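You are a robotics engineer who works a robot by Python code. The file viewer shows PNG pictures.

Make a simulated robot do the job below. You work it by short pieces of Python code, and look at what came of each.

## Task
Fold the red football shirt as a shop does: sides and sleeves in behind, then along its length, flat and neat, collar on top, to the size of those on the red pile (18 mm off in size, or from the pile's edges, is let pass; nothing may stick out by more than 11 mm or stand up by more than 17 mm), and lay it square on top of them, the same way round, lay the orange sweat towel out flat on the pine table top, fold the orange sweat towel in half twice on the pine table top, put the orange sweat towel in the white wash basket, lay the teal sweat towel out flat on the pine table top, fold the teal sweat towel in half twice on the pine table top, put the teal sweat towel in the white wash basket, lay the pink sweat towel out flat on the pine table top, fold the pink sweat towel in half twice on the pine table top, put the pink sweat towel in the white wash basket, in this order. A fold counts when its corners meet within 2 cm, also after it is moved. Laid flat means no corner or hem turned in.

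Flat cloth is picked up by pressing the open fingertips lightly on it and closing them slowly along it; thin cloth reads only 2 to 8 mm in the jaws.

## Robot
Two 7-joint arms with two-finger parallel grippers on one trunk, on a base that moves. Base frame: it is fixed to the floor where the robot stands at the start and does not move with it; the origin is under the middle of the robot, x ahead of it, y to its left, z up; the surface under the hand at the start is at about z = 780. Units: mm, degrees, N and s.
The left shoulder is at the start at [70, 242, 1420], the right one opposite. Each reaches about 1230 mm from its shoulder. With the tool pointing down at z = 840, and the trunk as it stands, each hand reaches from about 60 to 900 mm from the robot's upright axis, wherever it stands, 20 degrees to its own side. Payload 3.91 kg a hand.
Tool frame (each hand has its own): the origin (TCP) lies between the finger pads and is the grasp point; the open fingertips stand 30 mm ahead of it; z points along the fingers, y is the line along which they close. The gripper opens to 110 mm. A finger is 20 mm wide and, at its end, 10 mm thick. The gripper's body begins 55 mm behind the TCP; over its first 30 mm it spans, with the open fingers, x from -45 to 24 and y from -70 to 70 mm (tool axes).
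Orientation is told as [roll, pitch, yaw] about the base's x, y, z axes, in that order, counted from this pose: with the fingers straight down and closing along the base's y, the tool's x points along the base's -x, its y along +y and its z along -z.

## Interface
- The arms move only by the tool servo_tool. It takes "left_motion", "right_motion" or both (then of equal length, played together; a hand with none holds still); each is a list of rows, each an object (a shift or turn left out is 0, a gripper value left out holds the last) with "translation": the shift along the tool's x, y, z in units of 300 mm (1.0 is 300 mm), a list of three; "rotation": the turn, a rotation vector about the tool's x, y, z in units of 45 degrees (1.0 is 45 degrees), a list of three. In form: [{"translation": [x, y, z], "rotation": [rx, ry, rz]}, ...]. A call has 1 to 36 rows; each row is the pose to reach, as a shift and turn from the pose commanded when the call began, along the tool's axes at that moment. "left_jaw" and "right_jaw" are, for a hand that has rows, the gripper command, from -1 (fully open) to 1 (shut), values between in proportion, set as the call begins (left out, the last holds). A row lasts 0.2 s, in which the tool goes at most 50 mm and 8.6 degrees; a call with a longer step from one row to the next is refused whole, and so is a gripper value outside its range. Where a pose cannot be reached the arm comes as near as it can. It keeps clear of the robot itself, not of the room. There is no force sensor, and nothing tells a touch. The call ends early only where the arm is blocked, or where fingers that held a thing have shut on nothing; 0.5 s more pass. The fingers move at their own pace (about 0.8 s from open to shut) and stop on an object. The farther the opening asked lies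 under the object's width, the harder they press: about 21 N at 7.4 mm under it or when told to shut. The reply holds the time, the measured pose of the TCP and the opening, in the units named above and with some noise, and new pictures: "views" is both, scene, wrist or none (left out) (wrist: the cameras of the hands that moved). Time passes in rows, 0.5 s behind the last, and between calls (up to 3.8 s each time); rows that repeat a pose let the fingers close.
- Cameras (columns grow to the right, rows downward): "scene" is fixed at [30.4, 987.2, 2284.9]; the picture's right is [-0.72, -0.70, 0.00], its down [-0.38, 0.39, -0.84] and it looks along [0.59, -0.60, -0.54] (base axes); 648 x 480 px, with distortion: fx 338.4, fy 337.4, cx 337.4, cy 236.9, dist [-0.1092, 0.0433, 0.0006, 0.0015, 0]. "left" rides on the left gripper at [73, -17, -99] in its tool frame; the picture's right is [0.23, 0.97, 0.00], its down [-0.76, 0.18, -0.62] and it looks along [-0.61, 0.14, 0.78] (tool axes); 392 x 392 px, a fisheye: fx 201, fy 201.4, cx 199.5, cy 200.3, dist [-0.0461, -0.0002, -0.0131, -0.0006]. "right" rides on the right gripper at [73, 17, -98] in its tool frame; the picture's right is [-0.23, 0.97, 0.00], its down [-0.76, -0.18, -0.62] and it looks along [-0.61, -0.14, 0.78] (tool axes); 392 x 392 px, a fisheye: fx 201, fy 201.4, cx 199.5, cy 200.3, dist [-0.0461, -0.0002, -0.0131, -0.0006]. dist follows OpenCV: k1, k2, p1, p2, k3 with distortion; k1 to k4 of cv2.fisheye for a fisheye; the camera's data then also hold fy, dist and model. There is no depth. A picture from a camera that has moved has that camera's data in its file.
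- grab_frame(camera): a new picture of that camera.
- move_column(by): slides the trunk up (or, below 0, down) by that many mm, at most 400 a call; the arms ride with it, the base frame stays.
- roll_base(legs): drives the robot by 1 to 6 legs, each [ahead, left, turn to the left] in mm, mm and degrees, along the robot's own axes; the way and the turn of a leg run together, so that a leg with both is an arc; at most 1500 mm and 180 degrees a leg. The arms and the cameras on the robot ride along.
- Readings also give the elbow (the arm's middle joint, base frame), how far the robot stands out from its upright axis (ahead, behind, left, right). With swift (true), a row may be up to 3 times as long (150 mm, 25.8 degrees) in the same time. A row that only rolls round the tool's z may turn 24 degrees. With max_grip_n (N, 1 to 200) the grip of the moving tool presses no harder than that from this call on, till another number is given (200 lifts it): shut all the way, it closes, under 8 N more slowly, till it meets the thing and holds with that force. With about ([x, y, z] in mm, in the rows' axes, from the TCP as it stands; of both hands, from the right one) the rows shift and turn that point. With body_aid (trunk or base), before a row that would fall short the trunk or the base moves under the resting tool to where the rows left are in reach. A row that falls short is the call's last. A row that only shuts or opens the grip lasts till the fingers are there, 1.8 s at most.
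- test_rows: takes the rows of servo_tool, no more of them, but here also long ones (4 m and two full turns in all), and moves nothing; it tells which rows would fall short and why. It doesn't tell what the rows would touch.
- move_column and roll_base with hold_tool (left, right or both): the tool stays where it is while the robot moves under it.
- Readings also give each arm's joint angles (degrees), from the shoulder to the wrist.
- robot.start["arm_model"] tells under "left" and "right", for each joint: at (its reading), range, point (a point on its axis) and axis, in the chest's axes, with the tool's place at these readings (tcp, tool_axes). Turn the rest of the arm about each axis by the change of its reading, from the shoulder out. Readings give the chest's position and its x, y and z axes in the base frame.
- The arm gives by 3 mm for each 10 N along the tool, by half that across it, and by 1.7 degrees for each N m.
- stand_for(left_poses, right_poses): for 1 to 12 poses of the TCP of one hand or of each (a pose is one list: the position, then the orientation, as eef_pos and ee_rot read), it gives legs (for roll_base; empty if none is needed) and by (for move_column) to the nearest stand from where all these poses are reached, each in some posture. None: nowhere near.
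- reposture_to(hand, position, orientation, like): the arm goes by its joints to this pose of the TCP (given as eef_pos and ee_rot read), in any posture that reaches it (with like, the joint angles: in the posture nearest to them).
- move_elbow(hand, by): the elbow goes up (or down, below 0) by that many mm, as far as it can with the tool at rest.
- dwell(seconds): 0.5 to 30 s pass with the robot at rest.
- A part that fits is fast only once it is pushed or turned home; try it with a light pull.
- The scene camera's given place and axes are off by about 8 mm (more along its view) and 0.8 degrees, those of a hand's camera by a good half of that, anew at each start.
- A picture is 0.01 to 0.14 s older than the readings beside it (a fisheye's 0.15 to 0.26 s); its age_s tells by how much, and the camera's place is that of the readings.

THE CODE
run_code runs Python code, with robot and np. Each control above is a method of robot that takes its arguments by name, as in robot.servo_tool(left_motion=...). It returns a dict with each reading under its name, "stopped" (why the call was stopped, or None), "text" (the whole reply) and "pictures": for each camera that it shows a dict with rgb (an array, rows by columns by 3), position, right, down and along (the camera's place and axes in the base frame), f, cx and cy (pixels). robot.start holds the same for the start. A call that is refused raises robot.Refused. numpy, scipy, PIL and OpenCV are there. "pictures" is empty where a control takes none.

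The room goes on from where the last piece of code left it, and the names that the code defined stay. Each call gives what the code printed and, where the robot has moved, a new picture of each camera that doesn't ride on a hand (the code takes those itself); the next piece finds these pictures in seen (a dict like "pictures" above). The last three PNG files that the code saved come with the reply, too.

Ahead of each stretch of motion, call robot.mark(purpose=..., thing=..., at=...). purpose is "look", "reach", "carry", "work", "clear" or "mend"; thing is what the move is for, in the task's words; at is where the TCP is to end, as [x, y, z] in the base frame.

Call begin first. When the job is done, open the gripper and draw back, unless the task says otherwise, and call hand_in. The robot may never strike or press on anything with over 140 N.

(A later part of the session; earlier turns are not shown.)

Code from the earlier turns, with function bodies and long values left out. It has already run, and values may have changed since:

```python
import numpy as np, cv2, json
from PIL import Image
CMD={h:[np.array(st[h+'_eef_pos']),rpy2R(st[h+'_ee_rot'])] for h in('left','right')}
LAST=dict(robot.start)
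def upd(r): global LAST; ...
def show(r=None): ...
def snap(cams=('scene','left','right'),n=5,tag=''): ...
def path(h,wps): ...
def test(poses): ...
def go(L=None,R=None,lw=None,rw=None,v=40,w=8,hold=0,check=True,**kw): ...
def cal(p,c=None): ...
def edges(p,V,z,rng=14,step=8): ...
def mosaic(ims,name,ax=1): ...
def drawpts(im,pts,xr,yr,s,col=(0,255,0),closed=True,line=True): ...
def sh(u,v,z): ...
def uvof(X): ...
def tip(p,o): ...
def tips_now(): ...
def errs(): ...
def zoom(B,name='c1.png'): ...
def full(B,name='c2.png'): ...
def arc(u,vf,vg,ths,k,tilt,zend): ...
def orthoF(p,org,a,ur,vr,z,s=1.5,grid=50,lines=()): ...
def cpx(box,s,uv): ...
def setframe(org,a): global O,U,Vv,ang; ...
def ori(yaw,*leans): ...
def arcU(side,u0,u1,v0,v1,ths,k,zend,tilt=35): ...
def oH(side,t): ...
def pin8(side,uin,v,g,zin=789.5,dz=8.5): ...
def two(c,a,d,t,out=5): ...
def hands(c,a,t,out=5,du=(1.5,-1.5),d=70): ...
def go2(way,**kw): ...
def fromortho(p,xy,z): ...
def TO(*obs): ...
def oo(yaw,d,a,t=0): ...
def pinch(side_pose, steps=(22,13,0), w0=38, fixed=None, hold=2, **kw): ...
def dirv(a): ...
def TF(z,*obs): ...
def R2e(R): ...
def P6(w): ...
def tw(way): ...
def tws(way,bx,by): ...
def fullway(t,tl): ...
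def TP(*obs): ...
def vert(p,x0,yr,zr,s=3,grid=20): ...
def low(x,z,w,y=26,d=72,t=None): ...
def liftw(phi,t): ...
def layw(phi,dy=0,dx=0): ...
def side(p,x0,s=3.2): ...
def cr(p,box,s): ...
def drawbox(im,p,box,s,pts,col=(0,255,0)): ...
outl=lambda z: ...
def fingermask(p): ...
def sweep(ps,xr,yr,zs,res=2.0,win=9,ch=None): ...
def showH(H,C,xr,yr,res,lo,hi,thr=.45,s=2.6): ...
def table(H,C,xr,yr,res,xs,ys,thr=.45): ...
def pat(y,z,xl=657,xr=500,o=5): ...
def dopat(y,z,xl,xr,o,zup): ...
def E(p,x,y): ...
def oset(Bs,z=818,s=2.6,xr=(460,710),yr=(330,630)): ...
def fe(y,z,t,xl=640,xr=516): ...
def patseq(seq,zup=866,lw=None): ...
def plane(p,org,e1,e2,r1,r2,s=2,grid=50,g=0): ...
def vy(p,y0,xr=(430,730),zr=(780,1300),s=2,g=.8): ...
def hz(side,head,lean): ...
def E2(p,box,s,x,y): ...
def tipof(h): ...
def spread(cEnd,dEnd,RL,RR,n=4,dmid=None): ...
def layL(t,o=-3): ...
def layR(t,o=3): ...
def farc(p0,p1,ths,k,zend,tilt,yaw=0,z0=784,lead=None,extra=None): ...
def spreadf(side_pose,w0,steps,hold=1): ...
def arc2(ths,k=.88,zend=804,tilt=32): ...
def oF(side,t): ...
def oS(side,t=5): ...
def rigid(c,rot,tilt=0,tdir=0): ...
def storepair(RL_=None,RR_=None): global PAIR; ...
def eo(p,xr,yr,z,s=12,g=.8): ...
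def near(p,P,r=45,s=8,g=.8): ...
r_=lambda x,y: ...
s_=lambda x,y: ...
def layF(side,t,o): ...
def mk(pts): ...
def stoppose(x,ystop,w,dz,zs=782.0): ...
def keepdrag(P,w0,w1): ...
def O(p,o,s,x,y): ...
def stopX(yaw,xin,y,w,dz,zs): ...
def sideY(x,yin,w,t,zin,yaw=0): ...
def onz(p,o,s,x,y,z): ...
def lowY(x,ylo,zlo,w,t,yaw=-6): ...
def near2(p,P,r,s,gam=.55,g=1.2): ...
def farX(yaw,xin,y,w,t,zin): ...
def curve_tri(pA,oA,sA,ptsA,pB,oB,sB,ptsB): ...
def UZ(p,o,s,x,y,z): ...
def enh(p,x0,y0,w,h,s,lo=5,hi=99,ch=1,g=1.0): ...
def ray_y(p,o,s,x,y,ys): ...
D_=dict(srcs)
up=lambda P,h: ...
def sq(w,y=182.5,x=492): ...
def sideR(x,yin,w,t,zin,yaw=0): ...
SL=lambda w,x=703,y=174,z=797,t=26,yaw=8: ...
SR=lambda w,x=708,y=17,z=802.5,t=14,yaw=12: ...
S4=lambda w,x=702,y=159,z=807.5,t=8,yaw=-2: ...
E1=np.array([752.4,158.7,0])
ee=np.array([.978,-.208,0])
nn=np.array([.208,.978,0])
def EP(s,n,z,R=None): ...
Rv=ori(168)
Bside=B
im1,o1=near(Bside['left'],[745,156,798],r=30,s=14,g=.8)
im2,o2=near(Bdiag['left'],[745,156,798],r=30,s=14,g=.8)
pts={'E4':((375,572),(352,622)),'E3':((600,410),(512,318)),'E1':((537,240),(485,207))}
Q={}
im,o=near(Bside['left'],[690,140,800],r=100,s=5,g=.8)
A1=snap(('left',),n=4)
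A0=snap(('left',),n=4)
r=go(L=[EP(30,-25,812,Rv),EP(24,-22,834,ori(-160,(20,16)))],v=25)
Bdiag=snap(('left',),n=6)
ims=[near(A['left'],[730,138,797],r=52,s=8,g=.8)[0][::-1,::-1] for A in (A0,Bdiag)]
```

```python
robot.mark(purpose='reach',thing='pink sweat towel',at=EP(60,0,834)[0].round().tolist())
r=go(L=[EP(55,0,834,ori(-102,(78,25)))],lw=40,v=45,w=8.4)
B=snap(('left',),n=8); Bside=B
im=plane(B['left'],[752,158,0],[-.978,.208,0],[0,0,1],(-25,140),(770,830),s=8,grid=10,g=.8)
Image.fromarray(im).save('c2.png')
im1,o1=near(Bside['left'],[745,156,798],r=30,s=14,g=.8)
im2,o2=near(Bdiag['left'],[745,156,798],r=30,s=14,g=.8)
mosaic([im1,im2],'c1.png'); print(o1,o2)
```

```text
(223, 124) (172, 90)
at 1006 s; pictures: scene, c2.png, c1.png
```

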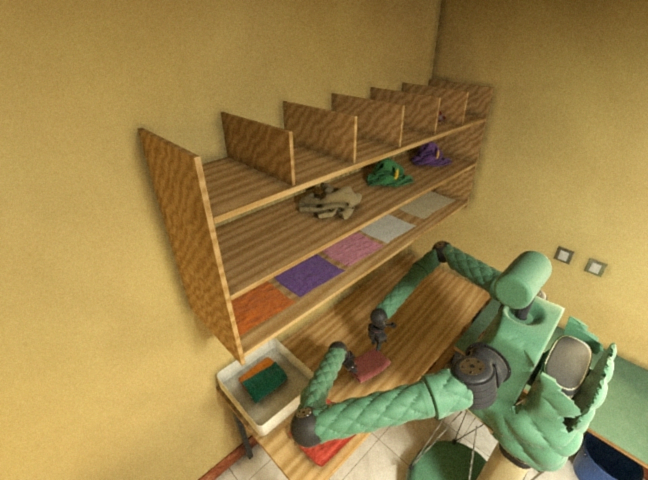

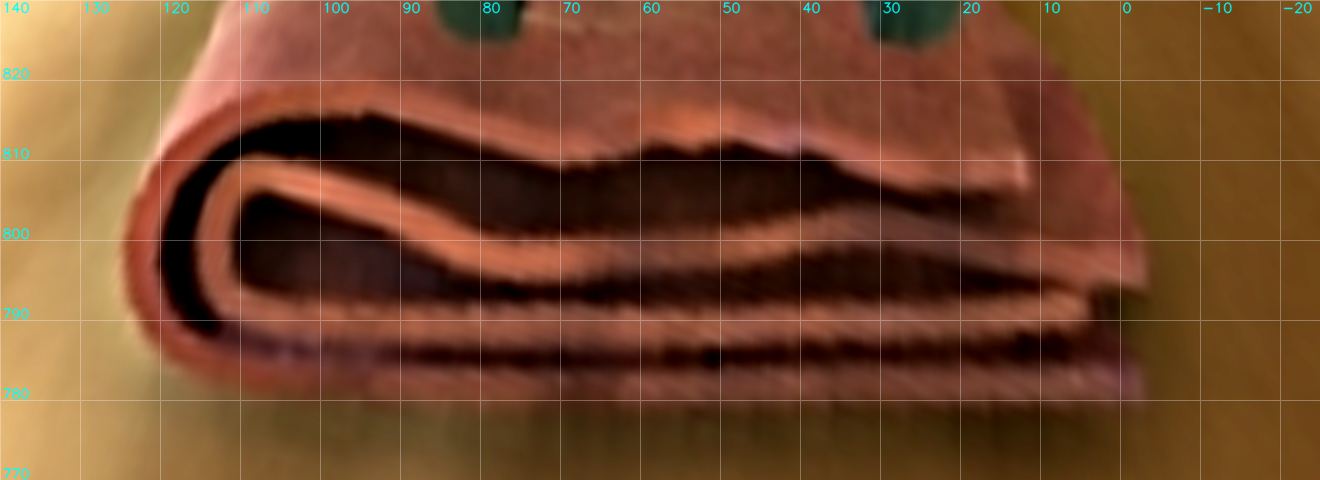

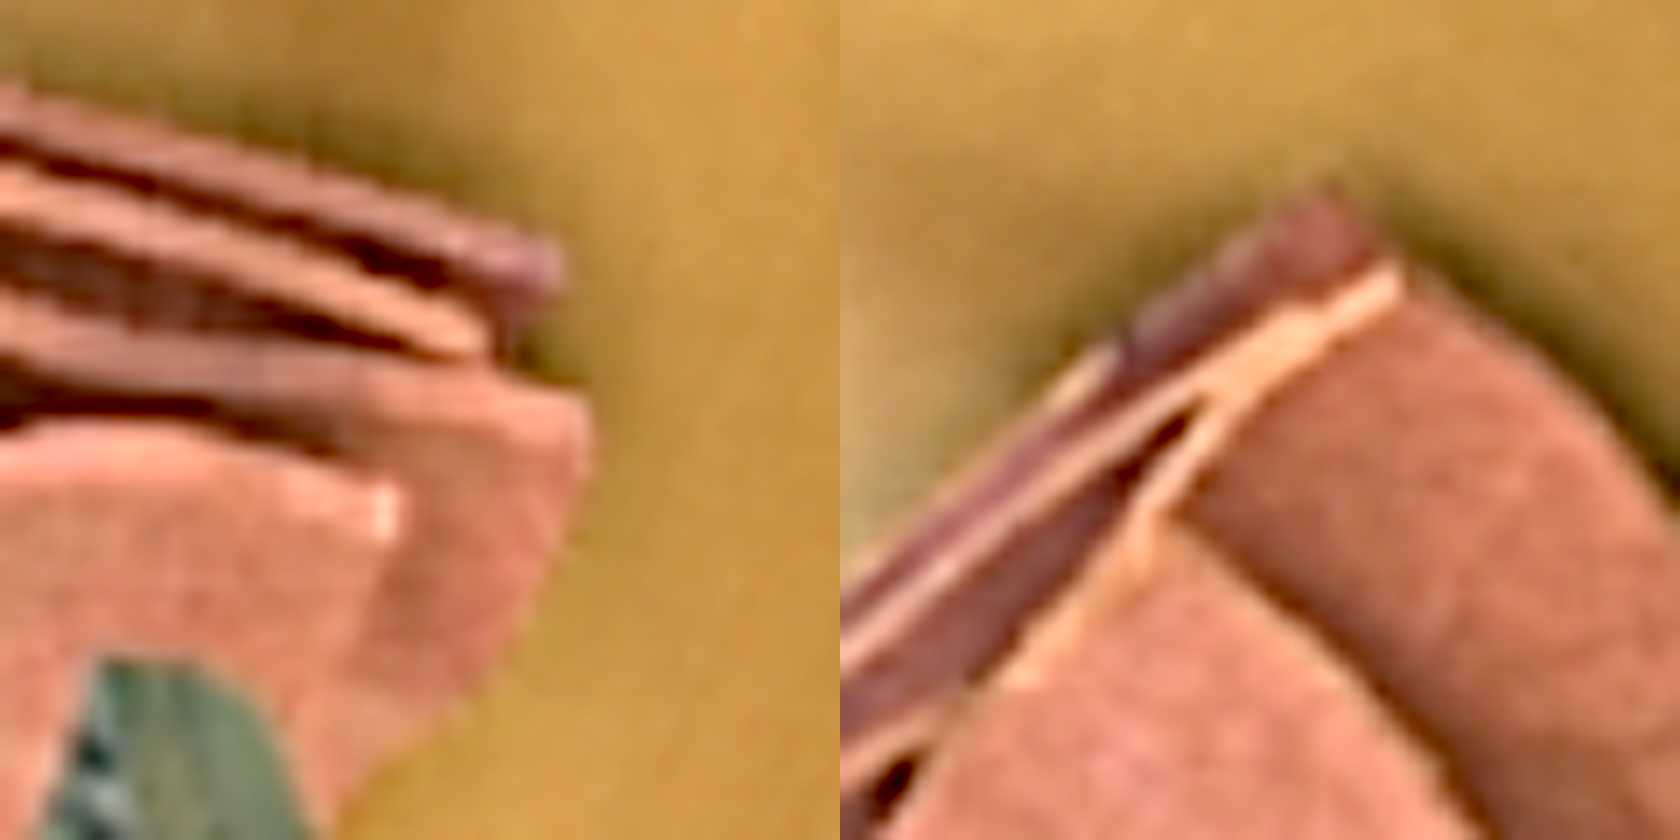

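```python
pts={'E4':((398,512),(312,530)),'E3':((588,425),(555,275)),'E1':((562,262),(490,188))}
Q={}
for k,(a,b) in pts.items():
    X,e=TP(O(Bside['left'],o1,14,*a),O(Bdiag['left'],o2,14,*b)); Q[k]=X; d=X-E1
    print(k,X.round(1),'s',round(-d@ee,1),'n',round(d@nn,1),'err',round(e,2))
print(np.linalg.norm(Q['E4']-Q['E1']),np.linalg.norm(Q['E4']-Q['E3']),np.linalg.norm((Q['E4']-Q['E1'])[:2]),np.linalg.norm((Q['E4']-Q['E3'])[:2]))
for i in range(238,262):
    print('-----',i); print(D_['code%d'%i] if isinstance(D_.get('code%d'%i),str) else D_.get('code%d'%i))
```

```text
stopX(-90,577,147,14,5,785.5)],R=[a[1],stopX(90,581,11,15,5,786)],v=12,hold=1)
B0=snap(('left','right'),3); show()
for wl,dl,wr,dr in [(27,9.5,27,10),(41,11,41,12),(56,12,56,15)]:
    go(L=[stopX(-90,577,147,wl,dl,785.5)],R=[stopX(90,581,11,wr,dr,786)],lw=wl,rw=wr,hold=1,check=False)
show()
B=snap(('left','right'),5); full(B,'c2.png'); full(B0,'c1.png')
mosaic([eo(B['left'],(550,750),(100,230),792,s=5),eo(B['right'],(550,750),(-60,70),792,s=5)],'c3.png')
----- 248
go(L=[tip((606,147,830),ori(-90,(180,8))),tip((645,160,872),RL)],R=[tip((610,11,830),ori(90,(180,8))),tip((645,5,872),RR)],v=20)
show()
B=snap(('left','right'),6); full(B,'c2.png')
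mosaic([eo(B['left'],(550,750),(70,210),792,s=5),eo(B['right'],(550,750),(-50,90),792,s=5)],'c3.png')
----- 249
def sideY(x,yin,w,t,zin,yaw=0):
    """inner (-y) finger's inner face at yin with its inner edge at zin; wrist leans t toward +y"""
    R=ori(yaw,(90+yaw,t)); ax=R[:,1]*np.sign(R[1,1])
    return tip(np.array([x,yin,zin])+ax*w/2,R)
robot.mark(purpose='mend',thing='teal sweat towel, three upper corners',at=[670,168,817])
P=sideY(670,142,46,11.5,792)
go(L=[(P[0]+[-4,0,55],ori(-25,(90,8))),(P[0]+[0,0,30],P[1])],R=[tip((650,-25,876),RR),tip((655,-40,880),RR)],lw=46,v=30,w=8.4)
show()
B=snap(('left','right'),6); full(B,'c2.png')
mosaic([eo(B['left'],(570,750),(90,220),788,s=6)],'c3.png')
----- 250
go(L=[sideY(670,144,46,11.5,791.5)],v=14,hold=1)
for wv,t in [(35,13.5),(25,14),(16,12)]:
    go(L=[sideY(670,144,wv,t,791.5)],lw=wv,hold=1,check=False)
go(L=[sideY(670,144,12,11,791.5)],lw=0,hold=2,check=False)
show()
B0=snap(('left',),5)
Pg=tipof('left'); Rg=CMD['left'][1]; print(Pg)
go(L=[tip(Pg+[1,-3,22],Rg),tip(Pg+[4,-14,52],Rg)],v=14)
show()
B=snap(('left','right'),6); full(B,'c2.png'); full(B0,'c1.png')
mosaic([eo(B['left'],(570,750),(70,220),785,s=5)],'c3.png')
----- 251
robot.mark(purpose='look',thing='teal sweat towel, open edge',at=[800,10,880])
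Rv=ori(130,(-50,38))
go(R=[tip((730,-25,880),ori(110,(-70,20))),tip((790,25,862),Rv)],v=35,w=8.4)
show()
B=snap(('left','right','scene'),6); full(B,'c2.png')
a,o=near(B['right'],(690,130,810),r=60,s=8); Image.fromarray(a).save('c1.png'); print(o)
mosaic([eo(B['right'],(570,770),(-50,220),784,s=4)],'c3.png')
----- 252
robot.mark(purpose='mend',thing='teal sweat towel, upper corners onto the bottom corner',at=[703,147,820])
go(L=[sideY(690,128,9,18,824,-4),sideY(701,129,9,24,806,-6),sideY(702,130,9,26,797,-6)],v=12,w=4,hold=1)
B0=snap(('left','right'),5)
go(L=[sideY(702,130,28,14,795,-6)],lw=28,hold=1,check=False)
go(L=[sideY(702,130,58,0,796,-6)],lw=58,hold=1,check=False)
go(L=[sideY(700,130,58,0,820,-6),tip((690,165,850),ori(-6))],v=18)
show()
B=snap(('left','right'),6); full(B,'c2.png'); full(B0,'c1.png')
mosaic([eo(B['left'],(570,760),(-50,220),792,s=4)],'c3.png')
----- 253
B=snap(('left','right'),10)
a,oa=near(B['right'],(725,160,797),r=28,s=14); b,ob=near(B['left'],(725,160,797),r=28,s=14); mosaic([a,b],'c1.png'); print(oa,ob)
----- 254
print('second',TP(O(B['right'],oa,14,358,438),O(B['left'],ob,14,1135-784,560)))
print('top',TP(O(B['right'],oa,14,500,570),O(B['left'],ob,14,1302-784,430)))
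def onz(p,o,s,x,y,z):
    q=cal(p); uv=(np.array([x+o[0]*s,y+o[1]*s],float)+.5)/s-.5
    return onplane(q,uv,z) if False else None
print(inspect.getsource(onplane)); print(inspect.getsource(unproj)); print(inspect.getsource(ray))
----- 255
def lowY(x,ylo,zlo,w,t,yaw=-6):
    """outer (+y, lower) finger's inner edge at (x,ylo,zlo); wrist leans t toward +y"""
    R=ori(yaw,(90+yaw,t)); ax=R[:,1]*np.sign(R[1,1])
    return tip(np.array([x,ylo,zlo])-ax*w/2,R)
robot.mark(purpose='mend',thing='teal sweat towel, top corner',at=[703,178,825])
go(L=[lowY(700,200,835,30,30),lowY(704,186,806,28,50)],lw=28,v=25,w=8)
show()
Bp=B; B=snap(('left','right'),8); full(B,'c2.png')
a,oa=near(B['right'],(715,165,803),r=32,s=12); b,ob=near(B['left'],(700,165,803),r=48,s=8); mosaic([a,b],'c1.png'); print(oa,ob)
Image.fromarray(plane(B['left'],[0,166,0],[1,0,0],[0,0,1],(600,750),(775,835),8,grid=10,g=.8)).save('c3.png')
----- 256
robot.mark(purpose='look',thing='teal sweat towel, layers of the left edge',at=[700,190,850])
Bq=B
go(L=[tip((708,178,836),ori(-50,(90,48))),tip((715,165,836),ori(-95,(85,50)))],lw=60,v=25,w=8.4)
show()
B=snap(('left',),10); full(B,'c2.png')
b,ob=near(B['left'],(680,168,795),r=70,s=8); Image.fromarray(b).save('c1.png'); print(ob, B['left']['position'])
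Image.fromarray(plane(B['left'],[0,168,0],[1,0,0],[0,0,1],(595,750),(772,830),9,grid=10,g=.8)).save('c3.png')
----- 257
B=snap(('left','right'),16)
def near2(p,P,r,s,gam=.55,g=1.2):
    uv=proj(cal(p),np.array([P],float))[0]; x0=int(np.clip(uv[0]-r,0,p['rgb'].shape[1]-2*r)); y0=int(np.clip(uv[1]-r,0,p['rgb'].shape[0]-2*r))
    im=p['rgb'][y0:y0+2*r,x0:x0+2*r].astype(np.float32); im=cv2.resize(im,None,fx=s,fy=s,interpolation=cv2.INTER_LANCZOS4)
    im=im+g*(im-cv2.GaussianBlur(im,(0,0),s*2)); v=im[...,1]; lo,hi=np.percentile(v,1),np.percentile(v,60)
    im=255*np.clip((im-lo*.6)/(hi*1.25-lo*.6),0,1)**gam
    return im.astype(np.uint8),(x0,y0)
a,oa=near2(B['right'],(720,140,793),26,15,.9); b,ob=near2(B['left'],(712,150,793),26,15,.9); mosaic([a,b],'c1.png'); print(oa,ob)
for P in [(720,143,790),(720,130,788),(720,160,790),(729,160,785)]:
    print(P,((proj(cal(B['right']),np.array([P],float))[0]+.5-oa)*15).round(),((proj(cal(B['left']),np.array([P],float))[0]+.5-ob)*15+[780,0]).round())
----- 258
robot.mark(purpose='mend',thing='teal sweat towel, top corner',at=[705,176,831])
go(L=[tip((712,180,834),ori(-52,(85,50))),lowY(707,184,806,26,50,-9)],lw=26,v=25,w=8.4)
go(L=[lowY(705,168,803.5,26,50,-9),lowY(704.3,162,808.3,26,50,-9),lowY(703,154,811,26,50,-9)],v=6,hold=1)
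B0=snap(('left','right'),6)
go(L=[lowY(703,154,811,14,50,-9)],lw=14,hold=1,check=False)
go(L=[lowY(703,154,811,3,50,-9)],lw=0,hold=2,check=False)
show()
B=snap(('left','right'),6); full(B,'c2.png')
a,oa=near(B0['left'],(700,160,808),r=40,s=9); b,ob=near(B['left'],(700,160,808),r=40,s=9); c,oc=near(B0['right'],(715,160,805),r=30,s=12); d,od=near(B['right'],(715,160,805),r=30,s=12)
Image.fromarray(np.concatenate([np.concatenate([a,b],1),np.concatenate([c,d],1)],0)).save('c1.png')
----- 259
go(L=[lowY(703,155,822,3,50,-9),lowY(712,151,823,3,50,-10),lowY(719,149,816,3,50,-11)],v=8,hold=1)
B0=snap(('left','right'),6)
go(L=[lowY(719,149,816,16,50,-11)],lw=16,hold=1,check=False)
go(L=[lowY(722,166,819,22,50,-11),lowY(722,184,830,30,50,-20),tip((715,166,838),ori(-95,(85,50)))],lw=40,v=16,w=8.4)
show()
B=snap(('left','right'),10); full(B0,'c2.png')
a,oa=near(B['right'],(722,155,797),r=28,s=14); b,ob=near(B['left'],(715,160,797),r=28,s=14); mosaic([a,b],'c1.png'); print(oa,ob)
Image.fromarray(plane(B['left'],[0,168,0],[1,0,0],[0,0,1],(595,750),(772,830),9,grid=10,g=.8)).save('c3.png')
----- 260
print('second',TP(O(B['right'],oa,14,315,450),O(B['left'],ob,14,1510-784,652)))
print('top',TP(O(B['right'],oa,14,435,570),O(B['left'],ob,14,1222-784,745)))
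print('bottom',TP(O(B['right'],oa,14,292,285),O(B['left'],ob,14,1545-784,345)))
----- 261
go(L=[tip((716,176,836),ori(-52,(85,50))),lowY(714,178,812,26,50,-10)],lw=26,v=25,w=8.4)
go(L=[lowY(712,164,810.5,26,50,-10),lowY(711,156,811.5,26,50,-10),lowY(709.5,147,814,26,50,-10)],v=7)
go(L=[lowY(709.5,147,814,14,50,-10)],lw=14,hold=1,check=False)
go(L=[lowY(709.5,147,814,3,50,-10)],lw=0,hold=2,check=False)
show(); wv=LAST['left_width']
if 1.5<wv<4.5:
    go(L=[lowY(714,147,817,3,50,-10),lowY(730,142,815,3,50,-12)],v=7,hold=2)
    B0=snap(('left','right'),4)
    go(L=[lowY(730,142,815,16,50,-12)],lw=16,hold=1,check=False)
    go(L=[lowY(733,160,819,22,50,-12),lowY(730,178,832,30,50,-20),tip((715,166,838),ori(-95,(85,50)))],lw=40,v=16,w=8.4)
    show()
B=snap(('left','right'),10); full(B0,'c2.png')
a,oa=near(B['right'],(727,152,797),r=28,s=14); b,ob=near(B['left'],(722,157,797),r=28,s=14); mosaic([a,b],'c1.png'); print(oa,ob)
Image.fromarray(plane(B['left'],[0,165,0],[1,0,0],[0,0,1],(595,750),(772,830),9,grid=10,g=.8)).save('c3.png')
at 1006 s; pictures: none, as the robot has not moved
```

```python
for i in range(262,280):
    s_=D_.get('code%d'%i)
    print('-----',i); print('\n'.join(l for l in s_.split('\n') if any(k in l for k in ('go(','go2(','pinch','roll_base','elbow','rigid','storepair','for ','RL=','RR='))))
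for k,X in Q.items():
    d=X-E1; print(k,X.round(1),'s',round(-d@ee,1),'n',round(d@nn,1))
print(np.linalg.norm(Q['E4']-Q['E1']),np.linalg.norm(Q['E4']-Q['E3']),np.linalg.norm((Q['E4']-Q['E1'])[:2]),np.linalg.norm((Q['E4']-Q['E3'])[:2]))
```

```text
----- 262
RL=ori(-100); RR=ori(80)
go(L=[tip((690,150,858),ori(-98,(85,25))),tip((655,128,850),RL)],R=[tip((710,-5,872),ori(105,(-70,20))),tip((634,-2,850),RR)],lw=60,rw=60,v=35,w=8.4)
----- 263
RL=ori(-102); RR=ori(78); e1=np.array([.978,-.208,0])
go(L=[tip(pL+[0,0,30],RL),tip(pL,RL)],R=[tip(pR+[0,0,30],RR),tip(pR,RR)],v=16,hold=1)
r=pinch({'left':(pL,RL),'right':(pR,RR)},steps=(50,40,30),w0=60,fixed={'left':e1,'right':e1},hold=1)
r=go(L=[tip(pL+19*e1,RL)],R=[tip(pR+19*e1,RR)],lw=0,rw=0,hold=2,check=False)
c=storepair(); print(c)
go2([rigid(c+[3,0,35],0),rigid(c+[0,6,95],4)],v=18)
----- 264
go2([rigid((650,75,940),9,4,180),rigid((640,85,985),12,6,180)],v=22)
for z in (985,950,900,870): print(z,(proj(cal(B1['scene']),np.array([[640,195,z]],float))[0]-o)*16)
----- 265
r=upd(robot.roll_base(legs=[[40,276,0]])); print(r['stopped']); resync(); show()
c=storepair(ori(-90),ori(90)); print(c,PAIR['left'][0])
go2([rigid((780,430,975),0,9,180),rigid((880,495,960),0,12,180)],v=35)
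----- 266
go2([rigid((990,515,918),0,14,180),rigid((1052,522,882),0,15,180)],v=28)
go2([rigid((1040,516,860),0,14,180),rigid((1016,506,838),0,10,180),rigid((998,499,826),0,4,180)],v=12,w=4)
----- 267

----- 268
go2([rigid((997,499,840),0,4,0),rigid((996,499,853),0,13,0)],v=10,w=4,hold=1)
----- 269
go2([rigid((1001,499,840),0,16,0),rigid((1005,499,826),0,14,0)],v=8,w=4,hold=1)
----- 270
go(L=[farX(-90,1004,yl,15,12,823)],R=[farX(90,1002,yr,17,12,823)],v=8)
for wv,t in [(32,11),(50,9),(72,8)]:
    go(L=[farX(-90,1002,yl,wv,t,822)],R=[farX(90,1000,yr,wv,t,822)],lw=wv,rw=wv,hold=1,check=False)
go(L=[farX(-90,1000,yl,72,6,845),tip((975,578,885),ori(-90))],R=[farX(90,998,yr,72,6,845),tip((975,432,885),ori(90))],v=16)
----- 271
go(L=[tip((990,582,866),ori(-90,(90,38)))],R=[tip((975,446,868),ori(90,(-90,30)))],v=20,w=8)
----- 272
go(L=[farX(-90,1054,597,110,5,868),farX(-90,1054.5,597,110,5,835),farX(-90,1054.5,597,110,5,812.5)],R=[farX(90,1001,448,64,7,872),farX(90,1001,448,64,7,868),farX(90,1001,448,64,7,864)],lw=110,rw=64,v=18,w=8)
go(L=[farX(-90,1047,597,110,5,813.5),farX(-90,1039.5,597,110,5,816)],v=4,hold=1)
go(L=[farX(-90,1045,597,110,5,822),farX(-90,1043,595,110,5,850),farX(-90,1030,590,110,6,868)],v=14)
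mosaic([eo(b['left'],(990,1070),(560,630),820,s=7) for b in (Bt,B0,B1,B)],'c3.png')
----- 273
go(L=[farX(-90,1003,yl,64,7,858),farX(-90,1002,yl,64,7,813)],R=[farX(90,1000,yr,64,7,848),farX(90,999,yr,64,7,813)],lw=64,rw=64,v=14,hold=1)
for wv in (50,36,26):
    go(L=[farX(-90,1002,yl,wv,6,813)],R=[farX(90,999,yr,wv,6,813)],lw=wv,rw=wv,hold=1,check=False)
go(L=[farX(-90,1002,yl,19,6,813)],R=[farX(90,999,yr,19,6,813)],lw=0,rw=0,hold=2,check=False)
----- 274
go(L=[farX(-90,1042,yl,19,0,815)],R=[farX(90,1039,yr,19,0,815)],v=12,hold=1)
go(L=[farX(-90,1038,yl,19,2,836),farX(-90,1012,yl,19,5,842),farX(-90,994,yl,19,9,832),farX(-90,986,yl,19,11,820)],
----- 275
go(L=[farX(-90,981,yl,19,13,825),farX(-90,976,yl,19,14,819)],R=[farX(90,985,yr,19,13,825),farX(90,981,yr,19,14,819)],v=8)
for wv,t in [(40,14),(80,13)]:
    go(L=[farX(-90,976,yl,wv,t,819)],R=[farX(90,981,yr,wv,t,819)],lw=wv,rw=wv,hold=2,check=False)
go(L=[farX(-90,976,yl,80,9,850),tip((960,582,866),ori(-90,(90,38)))],R=[farX(90,981,yr,80,9,850),tip((955,446,868),ori(90,(-90,30)))],v=16,w=8)
----- 276
go(L=[tip((985,590,858),ori(-90))],R=[tip((975,455,866),ori(90))],lw=44,rw=44,v=18,w=8)
----- 277
go(L=[farX(-90,996,597,12,0,850),farX(-90,996,597,12,0,844),farX(-90,997,597,12,0,823)],R=[tip((1030,466,850),ori(90)),tip((1040,468,822),ori(90)),tip((1040,468,800),ori(90))],lw=12,rw=14,v=14,hold=1)
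go(L=[farX(-90,1012,597,12,0,823)],v=4,hold=1)
go(L=[farX(-90,1012,597,12,13,816)],v=4,w=4,hold=2)
go(L=[farX(-90,1011,596,12,8,838),tip((990,590,858),ori(-90))],R=[tip((1040,468,825),ori(90)),tip((1000,458,866),ori(90))],v=16)
mosaic([eo(b['left'],(950,1070),(560,630),822,s=7) for b in (B,B0,B1,B2)],'c3.png')
----- 278
go(L=[tip((990,580,864),ori(-90,(90,40)))],lw=50,v=20,w=8)
----- 279
go(L=[tip((960,570,915),ori(-90,(90,25))),tip((800,520,965),ori(-90,(90,20))),tip((640,440,985),ori(-90,(90,25)))],
r=upd(robot.roll_base(legs=[[-38,-274,0]])); print(r['stopped']); resync(); show()
go(R=[tip((595,-450,945),ori(50)),tip((590,-590,930),ori(40))],v=45,w=8)
E4 [741.  160.1 808.1] s 11.4 n -1.0
E3 [755.9 154.9 794.3] s -4.2 n -3.0
E1 [754.1 158.6 783. ] s -1.7 n 0.3
28.352601291592308 20.964016790682102 13.185598204101344 15.781318069160104
at 1006 s; pictures: none, as the robot has not moved
```

```python
for i in range(280,298):
    s_=D_.get('code%d'%i)
    print('-----',i); print('\n'.join(l for l in s_.split('\n') if any(k in l for k in ('go(','go2(','pinch','roll_base','elbow','rigid','storepair','for ','RL=','RR=','mark'))))
```

```text
----- 280
for P in [(705,-715,790),(695,-610,786),(555,-565,795),(500,-695,800)]:
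----- 281
go(R=[tip((660,-660,900),ori(65)),tip((705,-690,862),ori(95))],v=35,w=8)
----- 282

----- 283

----- 284
    for q in ptsA:
        rs=[TP(O(pA,oA,sA,*q),O(pB,oB,sB,*f)) for f in fine]; i=int(np.argmin([r[1] for r in rs])); print(q,fine[i].round(),rs[i])
----- 285
for q in [(712,232),(712,330),(712,420)]: print(q,UZ(BB,oa2,10,*q,782).round(1),UZ(BB,oa2,10,*q,790).round(1))
for q in [(760,250),(800,270),(880,340),(930,420)]:
    print(q,[onplane(cal(BB),(np.array([q[0]+oa2[0]*10,q[1]+oa2[1]*10],float)+.5)/10-.5,1,yy)[0].round(0) for yy in (-712,-706,-700)])
print('A silhouette',[UZ(BA,ob2,10,468,45,z).round(0) for z in (790,805,820)],[UZ(BA,ob2,10,780,20,z).round(0) for z in (790,805,820)])
----- 286
robot.mark(purpose='reach',thing='pink sweat towel, corner',at=[510,-702,815])
go(R=[tip((590,-712,885),Rp),tip((512,-706,866),Rp)],rw=48,v=35)
----- 287
go(R=[tip((507,-703,820),Rp),tip((506,-702,786),Rp)],v=20)
go(R=[tip((506,-702,786),Rp)],rw=0,hold=1,check=False)
    robot.mark(purpose='carry',thing='pink sweat towel, lift by a corner',at=[580,-155,1290])
    go(R=[tip((515,-690,850),Rp),tip((560,-560,960),ori(80,(-95,12))),tip((600,-330,1110),ori(62,(-95,32))),tip((585,-140,1265),ori(50,(-95,52)))],
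----- 288

----- 289
for f in [go,go2,tws,pinch,hz,ori,tip,near,near2,full,snap,O,TP,spread,layF,mk,farc,storepair,rigid,farX,stopX,spreadf,stoppose,mosaic,UZ,plane,vy,eo,sideY,lowY]:
----- 290

----- 291
for h in B: print(h, proj(cal(B[h]),np.array([P[0]])))
----- 292
for q in [(290,570),(292,590),(300,545)]: print(q,TP(O(B['left'],ol,7,745,345),O(B['scene'],os_,11,*q)))
----- 293
for head in (-45,-52,-60):
----- 294
robot.mark(purpose='reach',thing='pink sweat towel',at=[float(x) for x in tip(T,hz('left',-50,70))[0]])
go(L=[tip(T-70*d,R)],lw=40,v=46,w=8.4)
----- 295
go(L=[tip(T2,R)],v=35,check=False)
go(L=[tip(T2,R)],lw=0,hold=1,check=False)
----- 296
robot.mark(purpose='work',thing='pink sweat towel',at=[600.,133.,1294.])
go2(way,v=42,w=8.4)
----- 297
robot.mark(purpose='reach',thing='pink sweat towel',at=[575.,-187.,1012.])
go(R=[tip((578,-128,1135),R0)],rw=44,hold=2,check=False)
go(R=[tip((578,-175,1130),ori(90,(-90,60))),tip((575,-160,1000),RRv)],v=44)
at 1006 s; pictures: none, as the robot has not moved
```

```python
def SP(sn,zn,sf,zf,n=-14):
    """near and far fingers' inner edges at s (behind E1) and z; returns pose,width"""
    wv=np.hypot(sn-sf,zn-zf); t=np.degrees(np.arctan2(zn-zf,sn-sf))
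    return EP((sn+sf)/2,n,(zn+zf)/2,ori(-102,(-12,t))),wv
P,wv=SP(55,797.5,17,794)
robot.mark(purpose='mend',thing='pink sweat towel, top corner',at=P[0].round().tolist())
go(L=[SP(59,823,21,819.5)[0]],lw=wv,v=25,w=8.4)
go(L=[P],v=12,hold=1)
A0=snap(('left',),n=4)
for sn in (47.5,40):
    P,wv=SP(sn,797.5,17,794.5); go(L=[P],lw=wv,hold=1,check=False)
A1=snap(('left',),n=4); show()
ims=[near(A['left'],[715,160,797],r=60,s=7,g=.8)[0][::-1,::-1] for A in (A0,A1)]
mosaic(ims,'c1.png')
```

```text
left [725.7, 149.6, 826.4] [-7.2, 0.0, -101.7] w 21.9 cmd [725.4 152.6 825.7] [  -7.4    0.  -102. ] elb [549.0, 559.0, 1229.0] q [75.6, 41.5, -108.1, 105.7, 76.6, -70.8, -33.9]
right [690.5, 3.4, 890.8] [0.2, -0.1, 70.0] w 35.9 cmd [690.    6.  891.5] [ 0.  0. 70.] elb [632.0, -463.0, 1268.0] q [82.6, 25.8, -111.1, 110.4, 74.0, -69.7, 18.7]
t 1010.0 stopped None base [67.9, -12.7, 0.1] chest [80.5, -13.8, 1345.7]
at 1010 s; pictures: scene, c1.png
```

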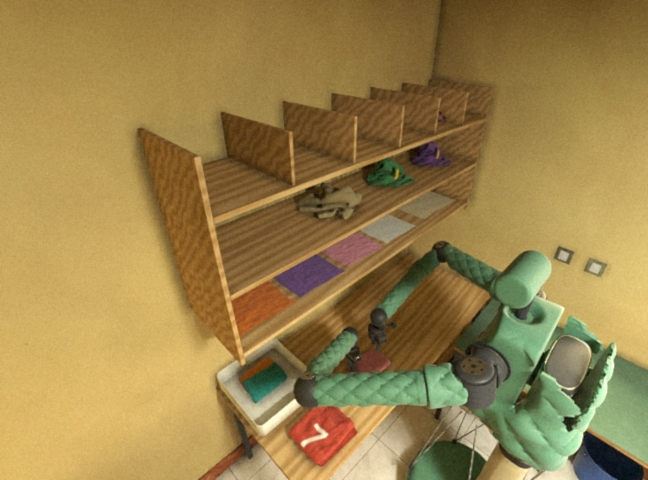

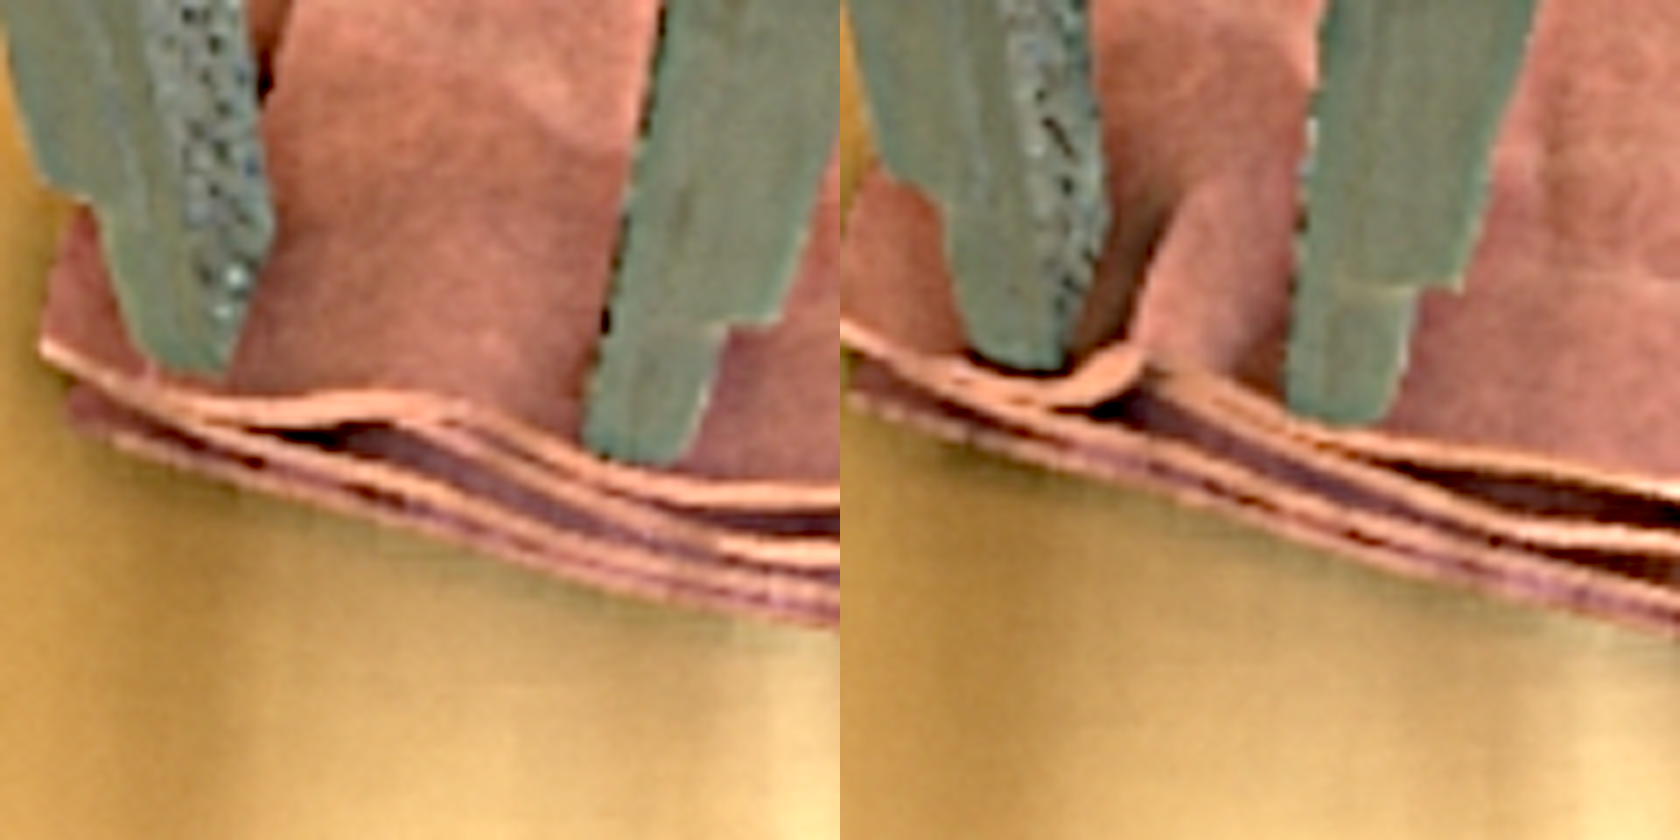

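```python
P,wv=SP(40,795.5,12,807); go(L=[SP(40,796.5,15,801)[0],P],lw=wv,v=10,w=8.4,hold=1)
A2=snap(('left',),n=4)
robot.mark(purpose='clear',thing='pink sweat towel',at=EP(50,0,834)[0].round().tolist())
go(L=[SP(42,812,13,821)[0],EP(48,0,834,ori(-102,(78,25)))],lw=40,v=25,w=8.4)
B=snap(('left',),n=8); Bside=B
im=plane(B['left'],[752,158,0],[-.978,.208,0],[0,0,1],(-25,140),(770,830),s=8,grid=10,g=.8)
Image.fromarray(im).save('c2.png')
ims=[near(A['left'],[735,157,797],r=60,s=7,g=.8)[0][::-1,::-1] for A in (A1,A2)]
mosaic(ims,'c1.png')
```

```text
at 1013 s; pictures: scene, c2.png, c1.png
```

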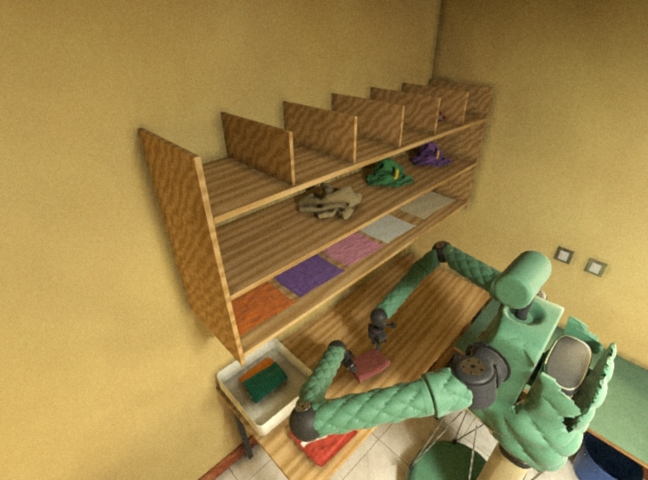

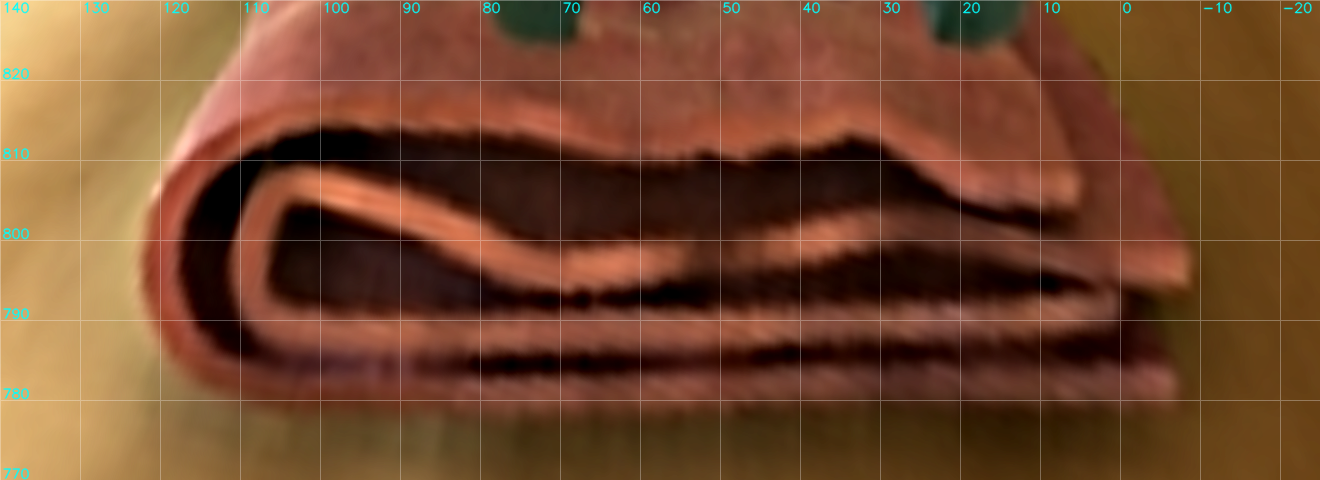

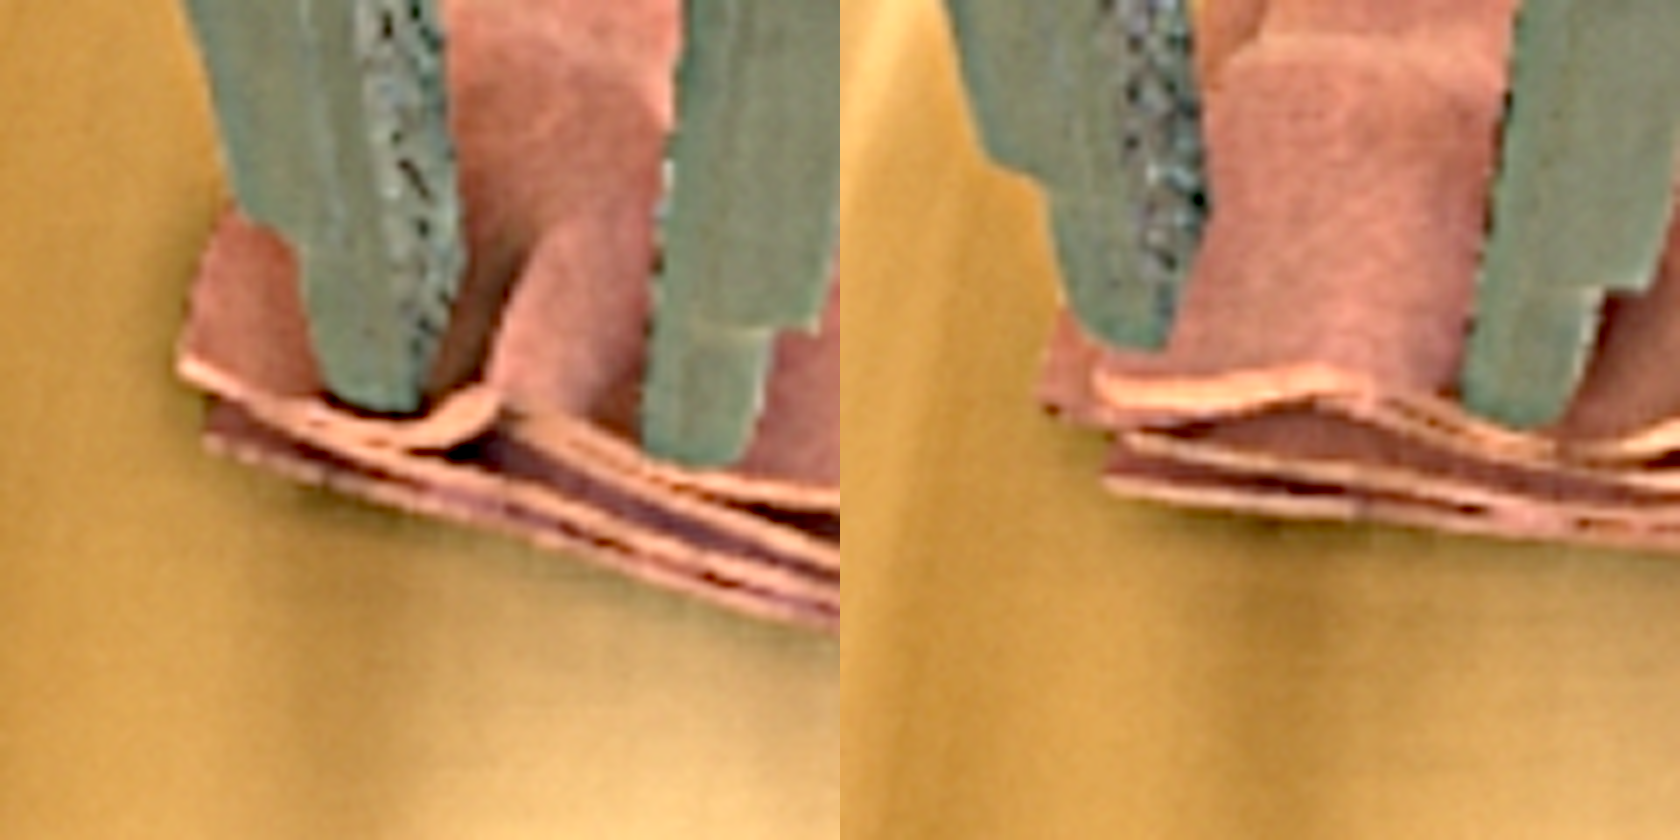

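```python
RL=ori(-102); RR=ori(78); e1=np.array([.978,-.208,0])
robot.mark(purpose='reach',thing='pink sweat towel',at=[681,146,819])
go(L=[tip((681,146,848),RL)],R=[tip((650,11,848),RR)],lw=62,rw=62,v=30,w=8.4)
show()
B=snap(('left','right'),8)
mosaic([eo(B['left'],(580,780),(70,200),798,s=5),eo(B['right'],(580,780),(-50,80),798,s=5)],'c1.png')
im1,o1=near(Bside['left'],[748,156,798],r=30,s=14,g=.8)
im2,o2=near(B['left'],[748,156,798],r=30,s=14,g=.8)
mosaic([im1,im2],'c2.png'); print(o1,o2); Btop=B
```

```text
left [681.7, 143.8, 878.8] [0.0, 0.0, -101.9] w 61.8 cmd [681. 146. 878.] [   0.    0. -102.] elb [537.0, 584.0, 1270.0] q [81.1, 44.9, -111.8, 117.4, 69.7, -68.5, -24.1]
right [650.2, 8.8, 877.6] [0.1, -0.1, 78.1] w 61.8 cmd [650.  11. 878.] [ 0.  0. 78.] elb [633.0, -458.0, 1259.0] q [81.6, 25.3, -112.7, 113.9, 71.0, -69.5, 15.5]
t 1014.4 stopped None base [68.0, -12.6, 0.1] chest [80.1, -13.6, 1345.5]
(219, 123) (238, 109)
at 1014 s; pictures: scene, c1.png, c2.png
```

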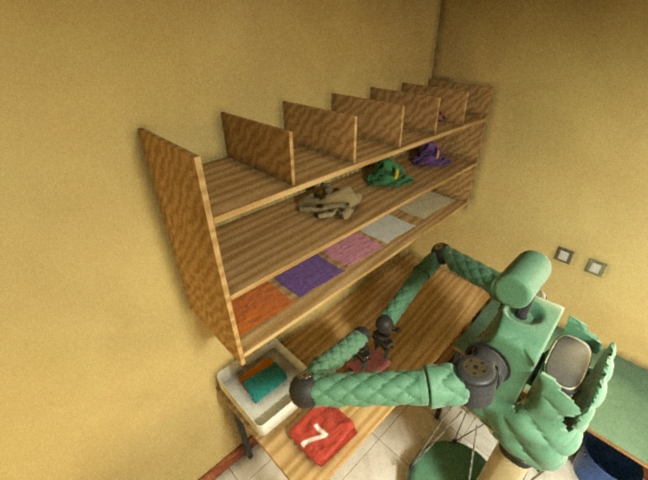

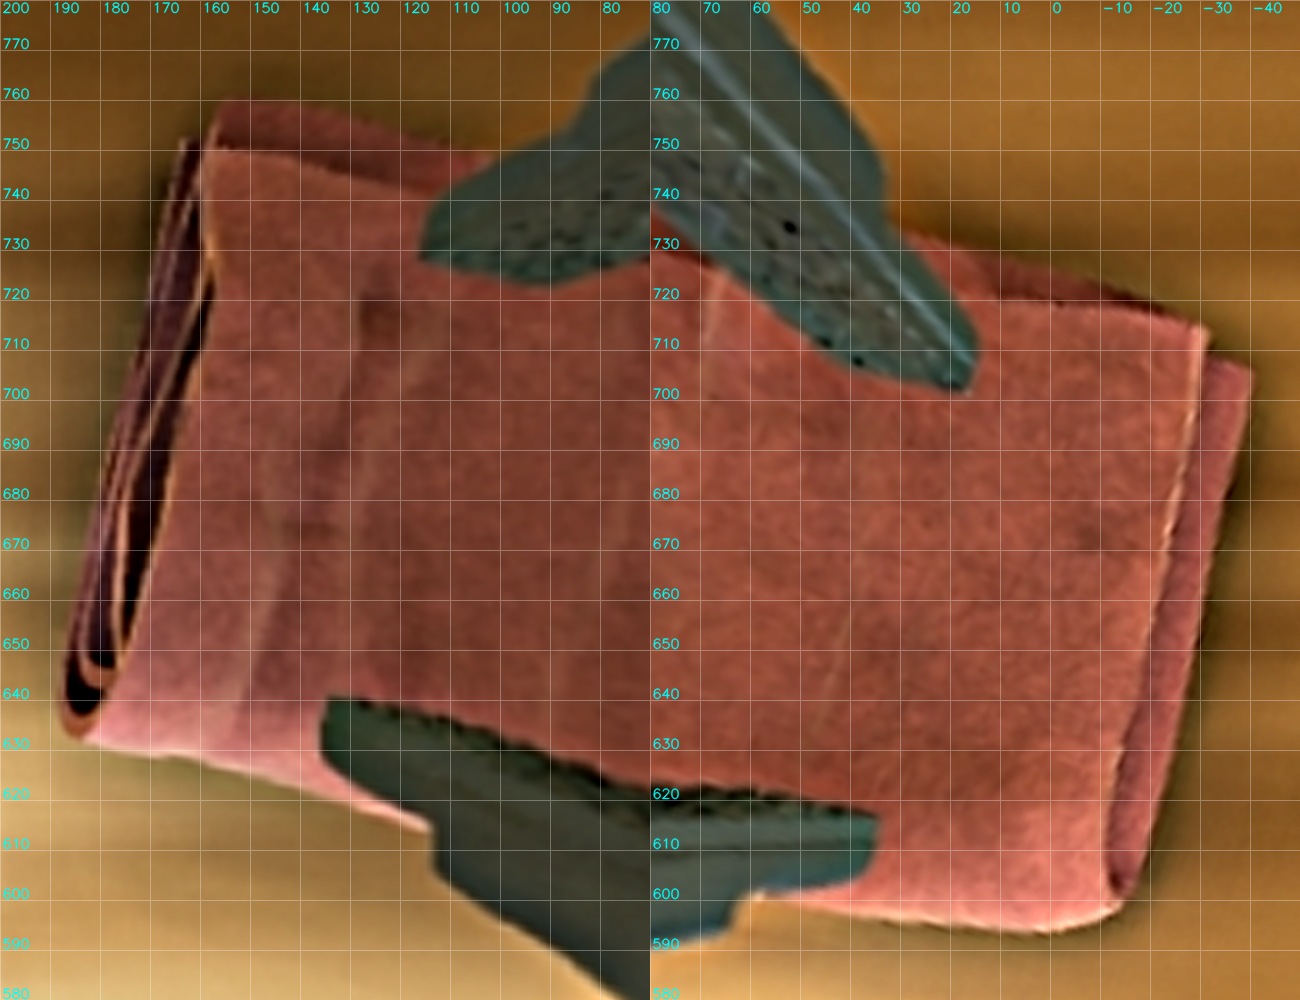

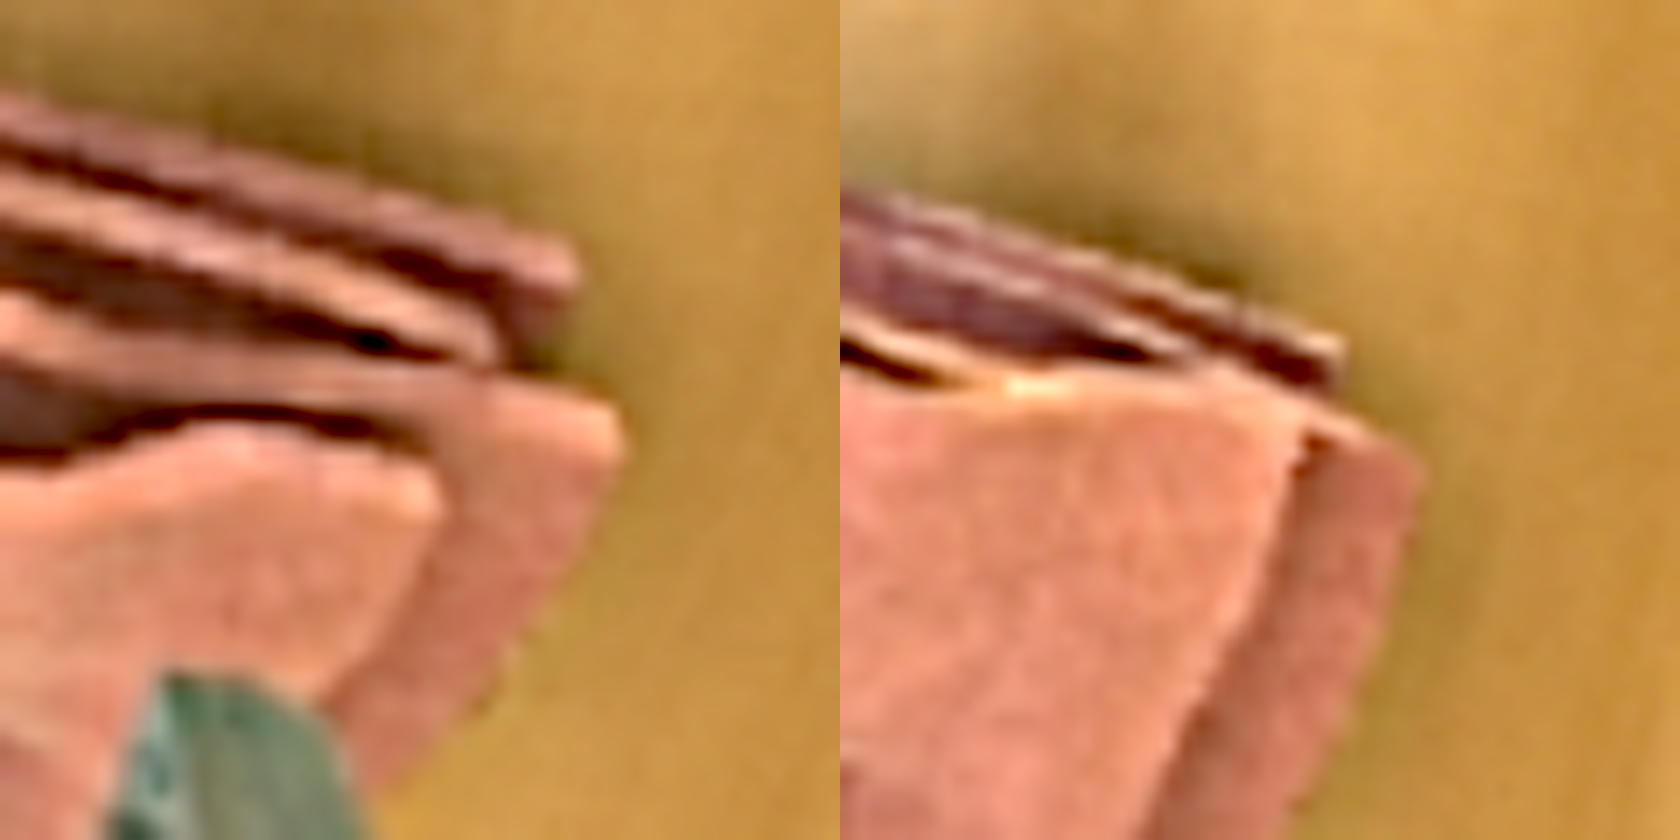

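```python
pts={'E4':((438,495),(468,425)),'E3':((622,432),(578,462)),'E1':((578,265),(505,342))}
for k,(a,b) in pts.items():
    X,e=TP(O(Bside['left'],o1,14,*a),O(Btop['left'],o2,14,*b)); Q[k]=X; print(k,X.round(1),round(e,1))
pL=np.array([680,146,788.5]); pR=np.array([651,12,788.5])
go(L=[tip(pL+[0,0,30],RL),tip(pL,RL)],R=[tip(pR+[0,0,30],RR),tip(pR,RR)],v=16,hold=1)
print(LAST['left_eef_pos'],LAST['right_eef_pos'])
r=pinch({'left':(pL,RL),'right':(pR,RR)},steps=(51,41,31),w0=62,fixed={'left':e1,'right':e1},hold=1)
r=go(L=[tip(pL+20.5*e1,RL)],R=[tip(pR+20.5*e1,RR)],lw=0,rw=0,hold=2,check=False)
show()
B=snap(('left','right'),6); full(B,'c2.png')
mosaic([near(B['left'],tipof('left')+[0,20,5],r=65,s=6)[0][::-1,::-1],near(B['right'],tipof('right')+[0,-20,5],r=65,s=6)[0][::-1,::-1]],'c1.png')
```

```text
E4 [746.7 160.8 807.9] 0.2
E3 [761.4 154.2 794.6] 0.0
E1 [757.9 159.8 784.9] 0.0
[680.7, 143.1, 822.6] [651.1, 10.0, 822.2]
left [700.4, 138.4, 822.6] [0.1, 0.2, -101.7] w 18.4 cmd [700.  141.7 818.5] [   0.    0. -102.] elb [550.0, 562.0, 1240.0] q [77.5, 41.9, -112.8, 111.0, 67.7, -65.3, -25.5]
right [670.4, 6.6, 822.7] [0.2, -0.3, 78.2] w 16.5 cmd [671.    7.7 818.5] [ 0.  0. 78.] elb [630.0, -449.0, 1229.0] q [78.3, 24.1, -114.3, 107.8, 69.1, -66.1, 12.2]
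t 1019.4 stopped None base [68.0, -12.7, -0.0] chest [77.7, -13.7, 1345.9]
at 1019 s; pictures: scene, c2.png, c1.png
```

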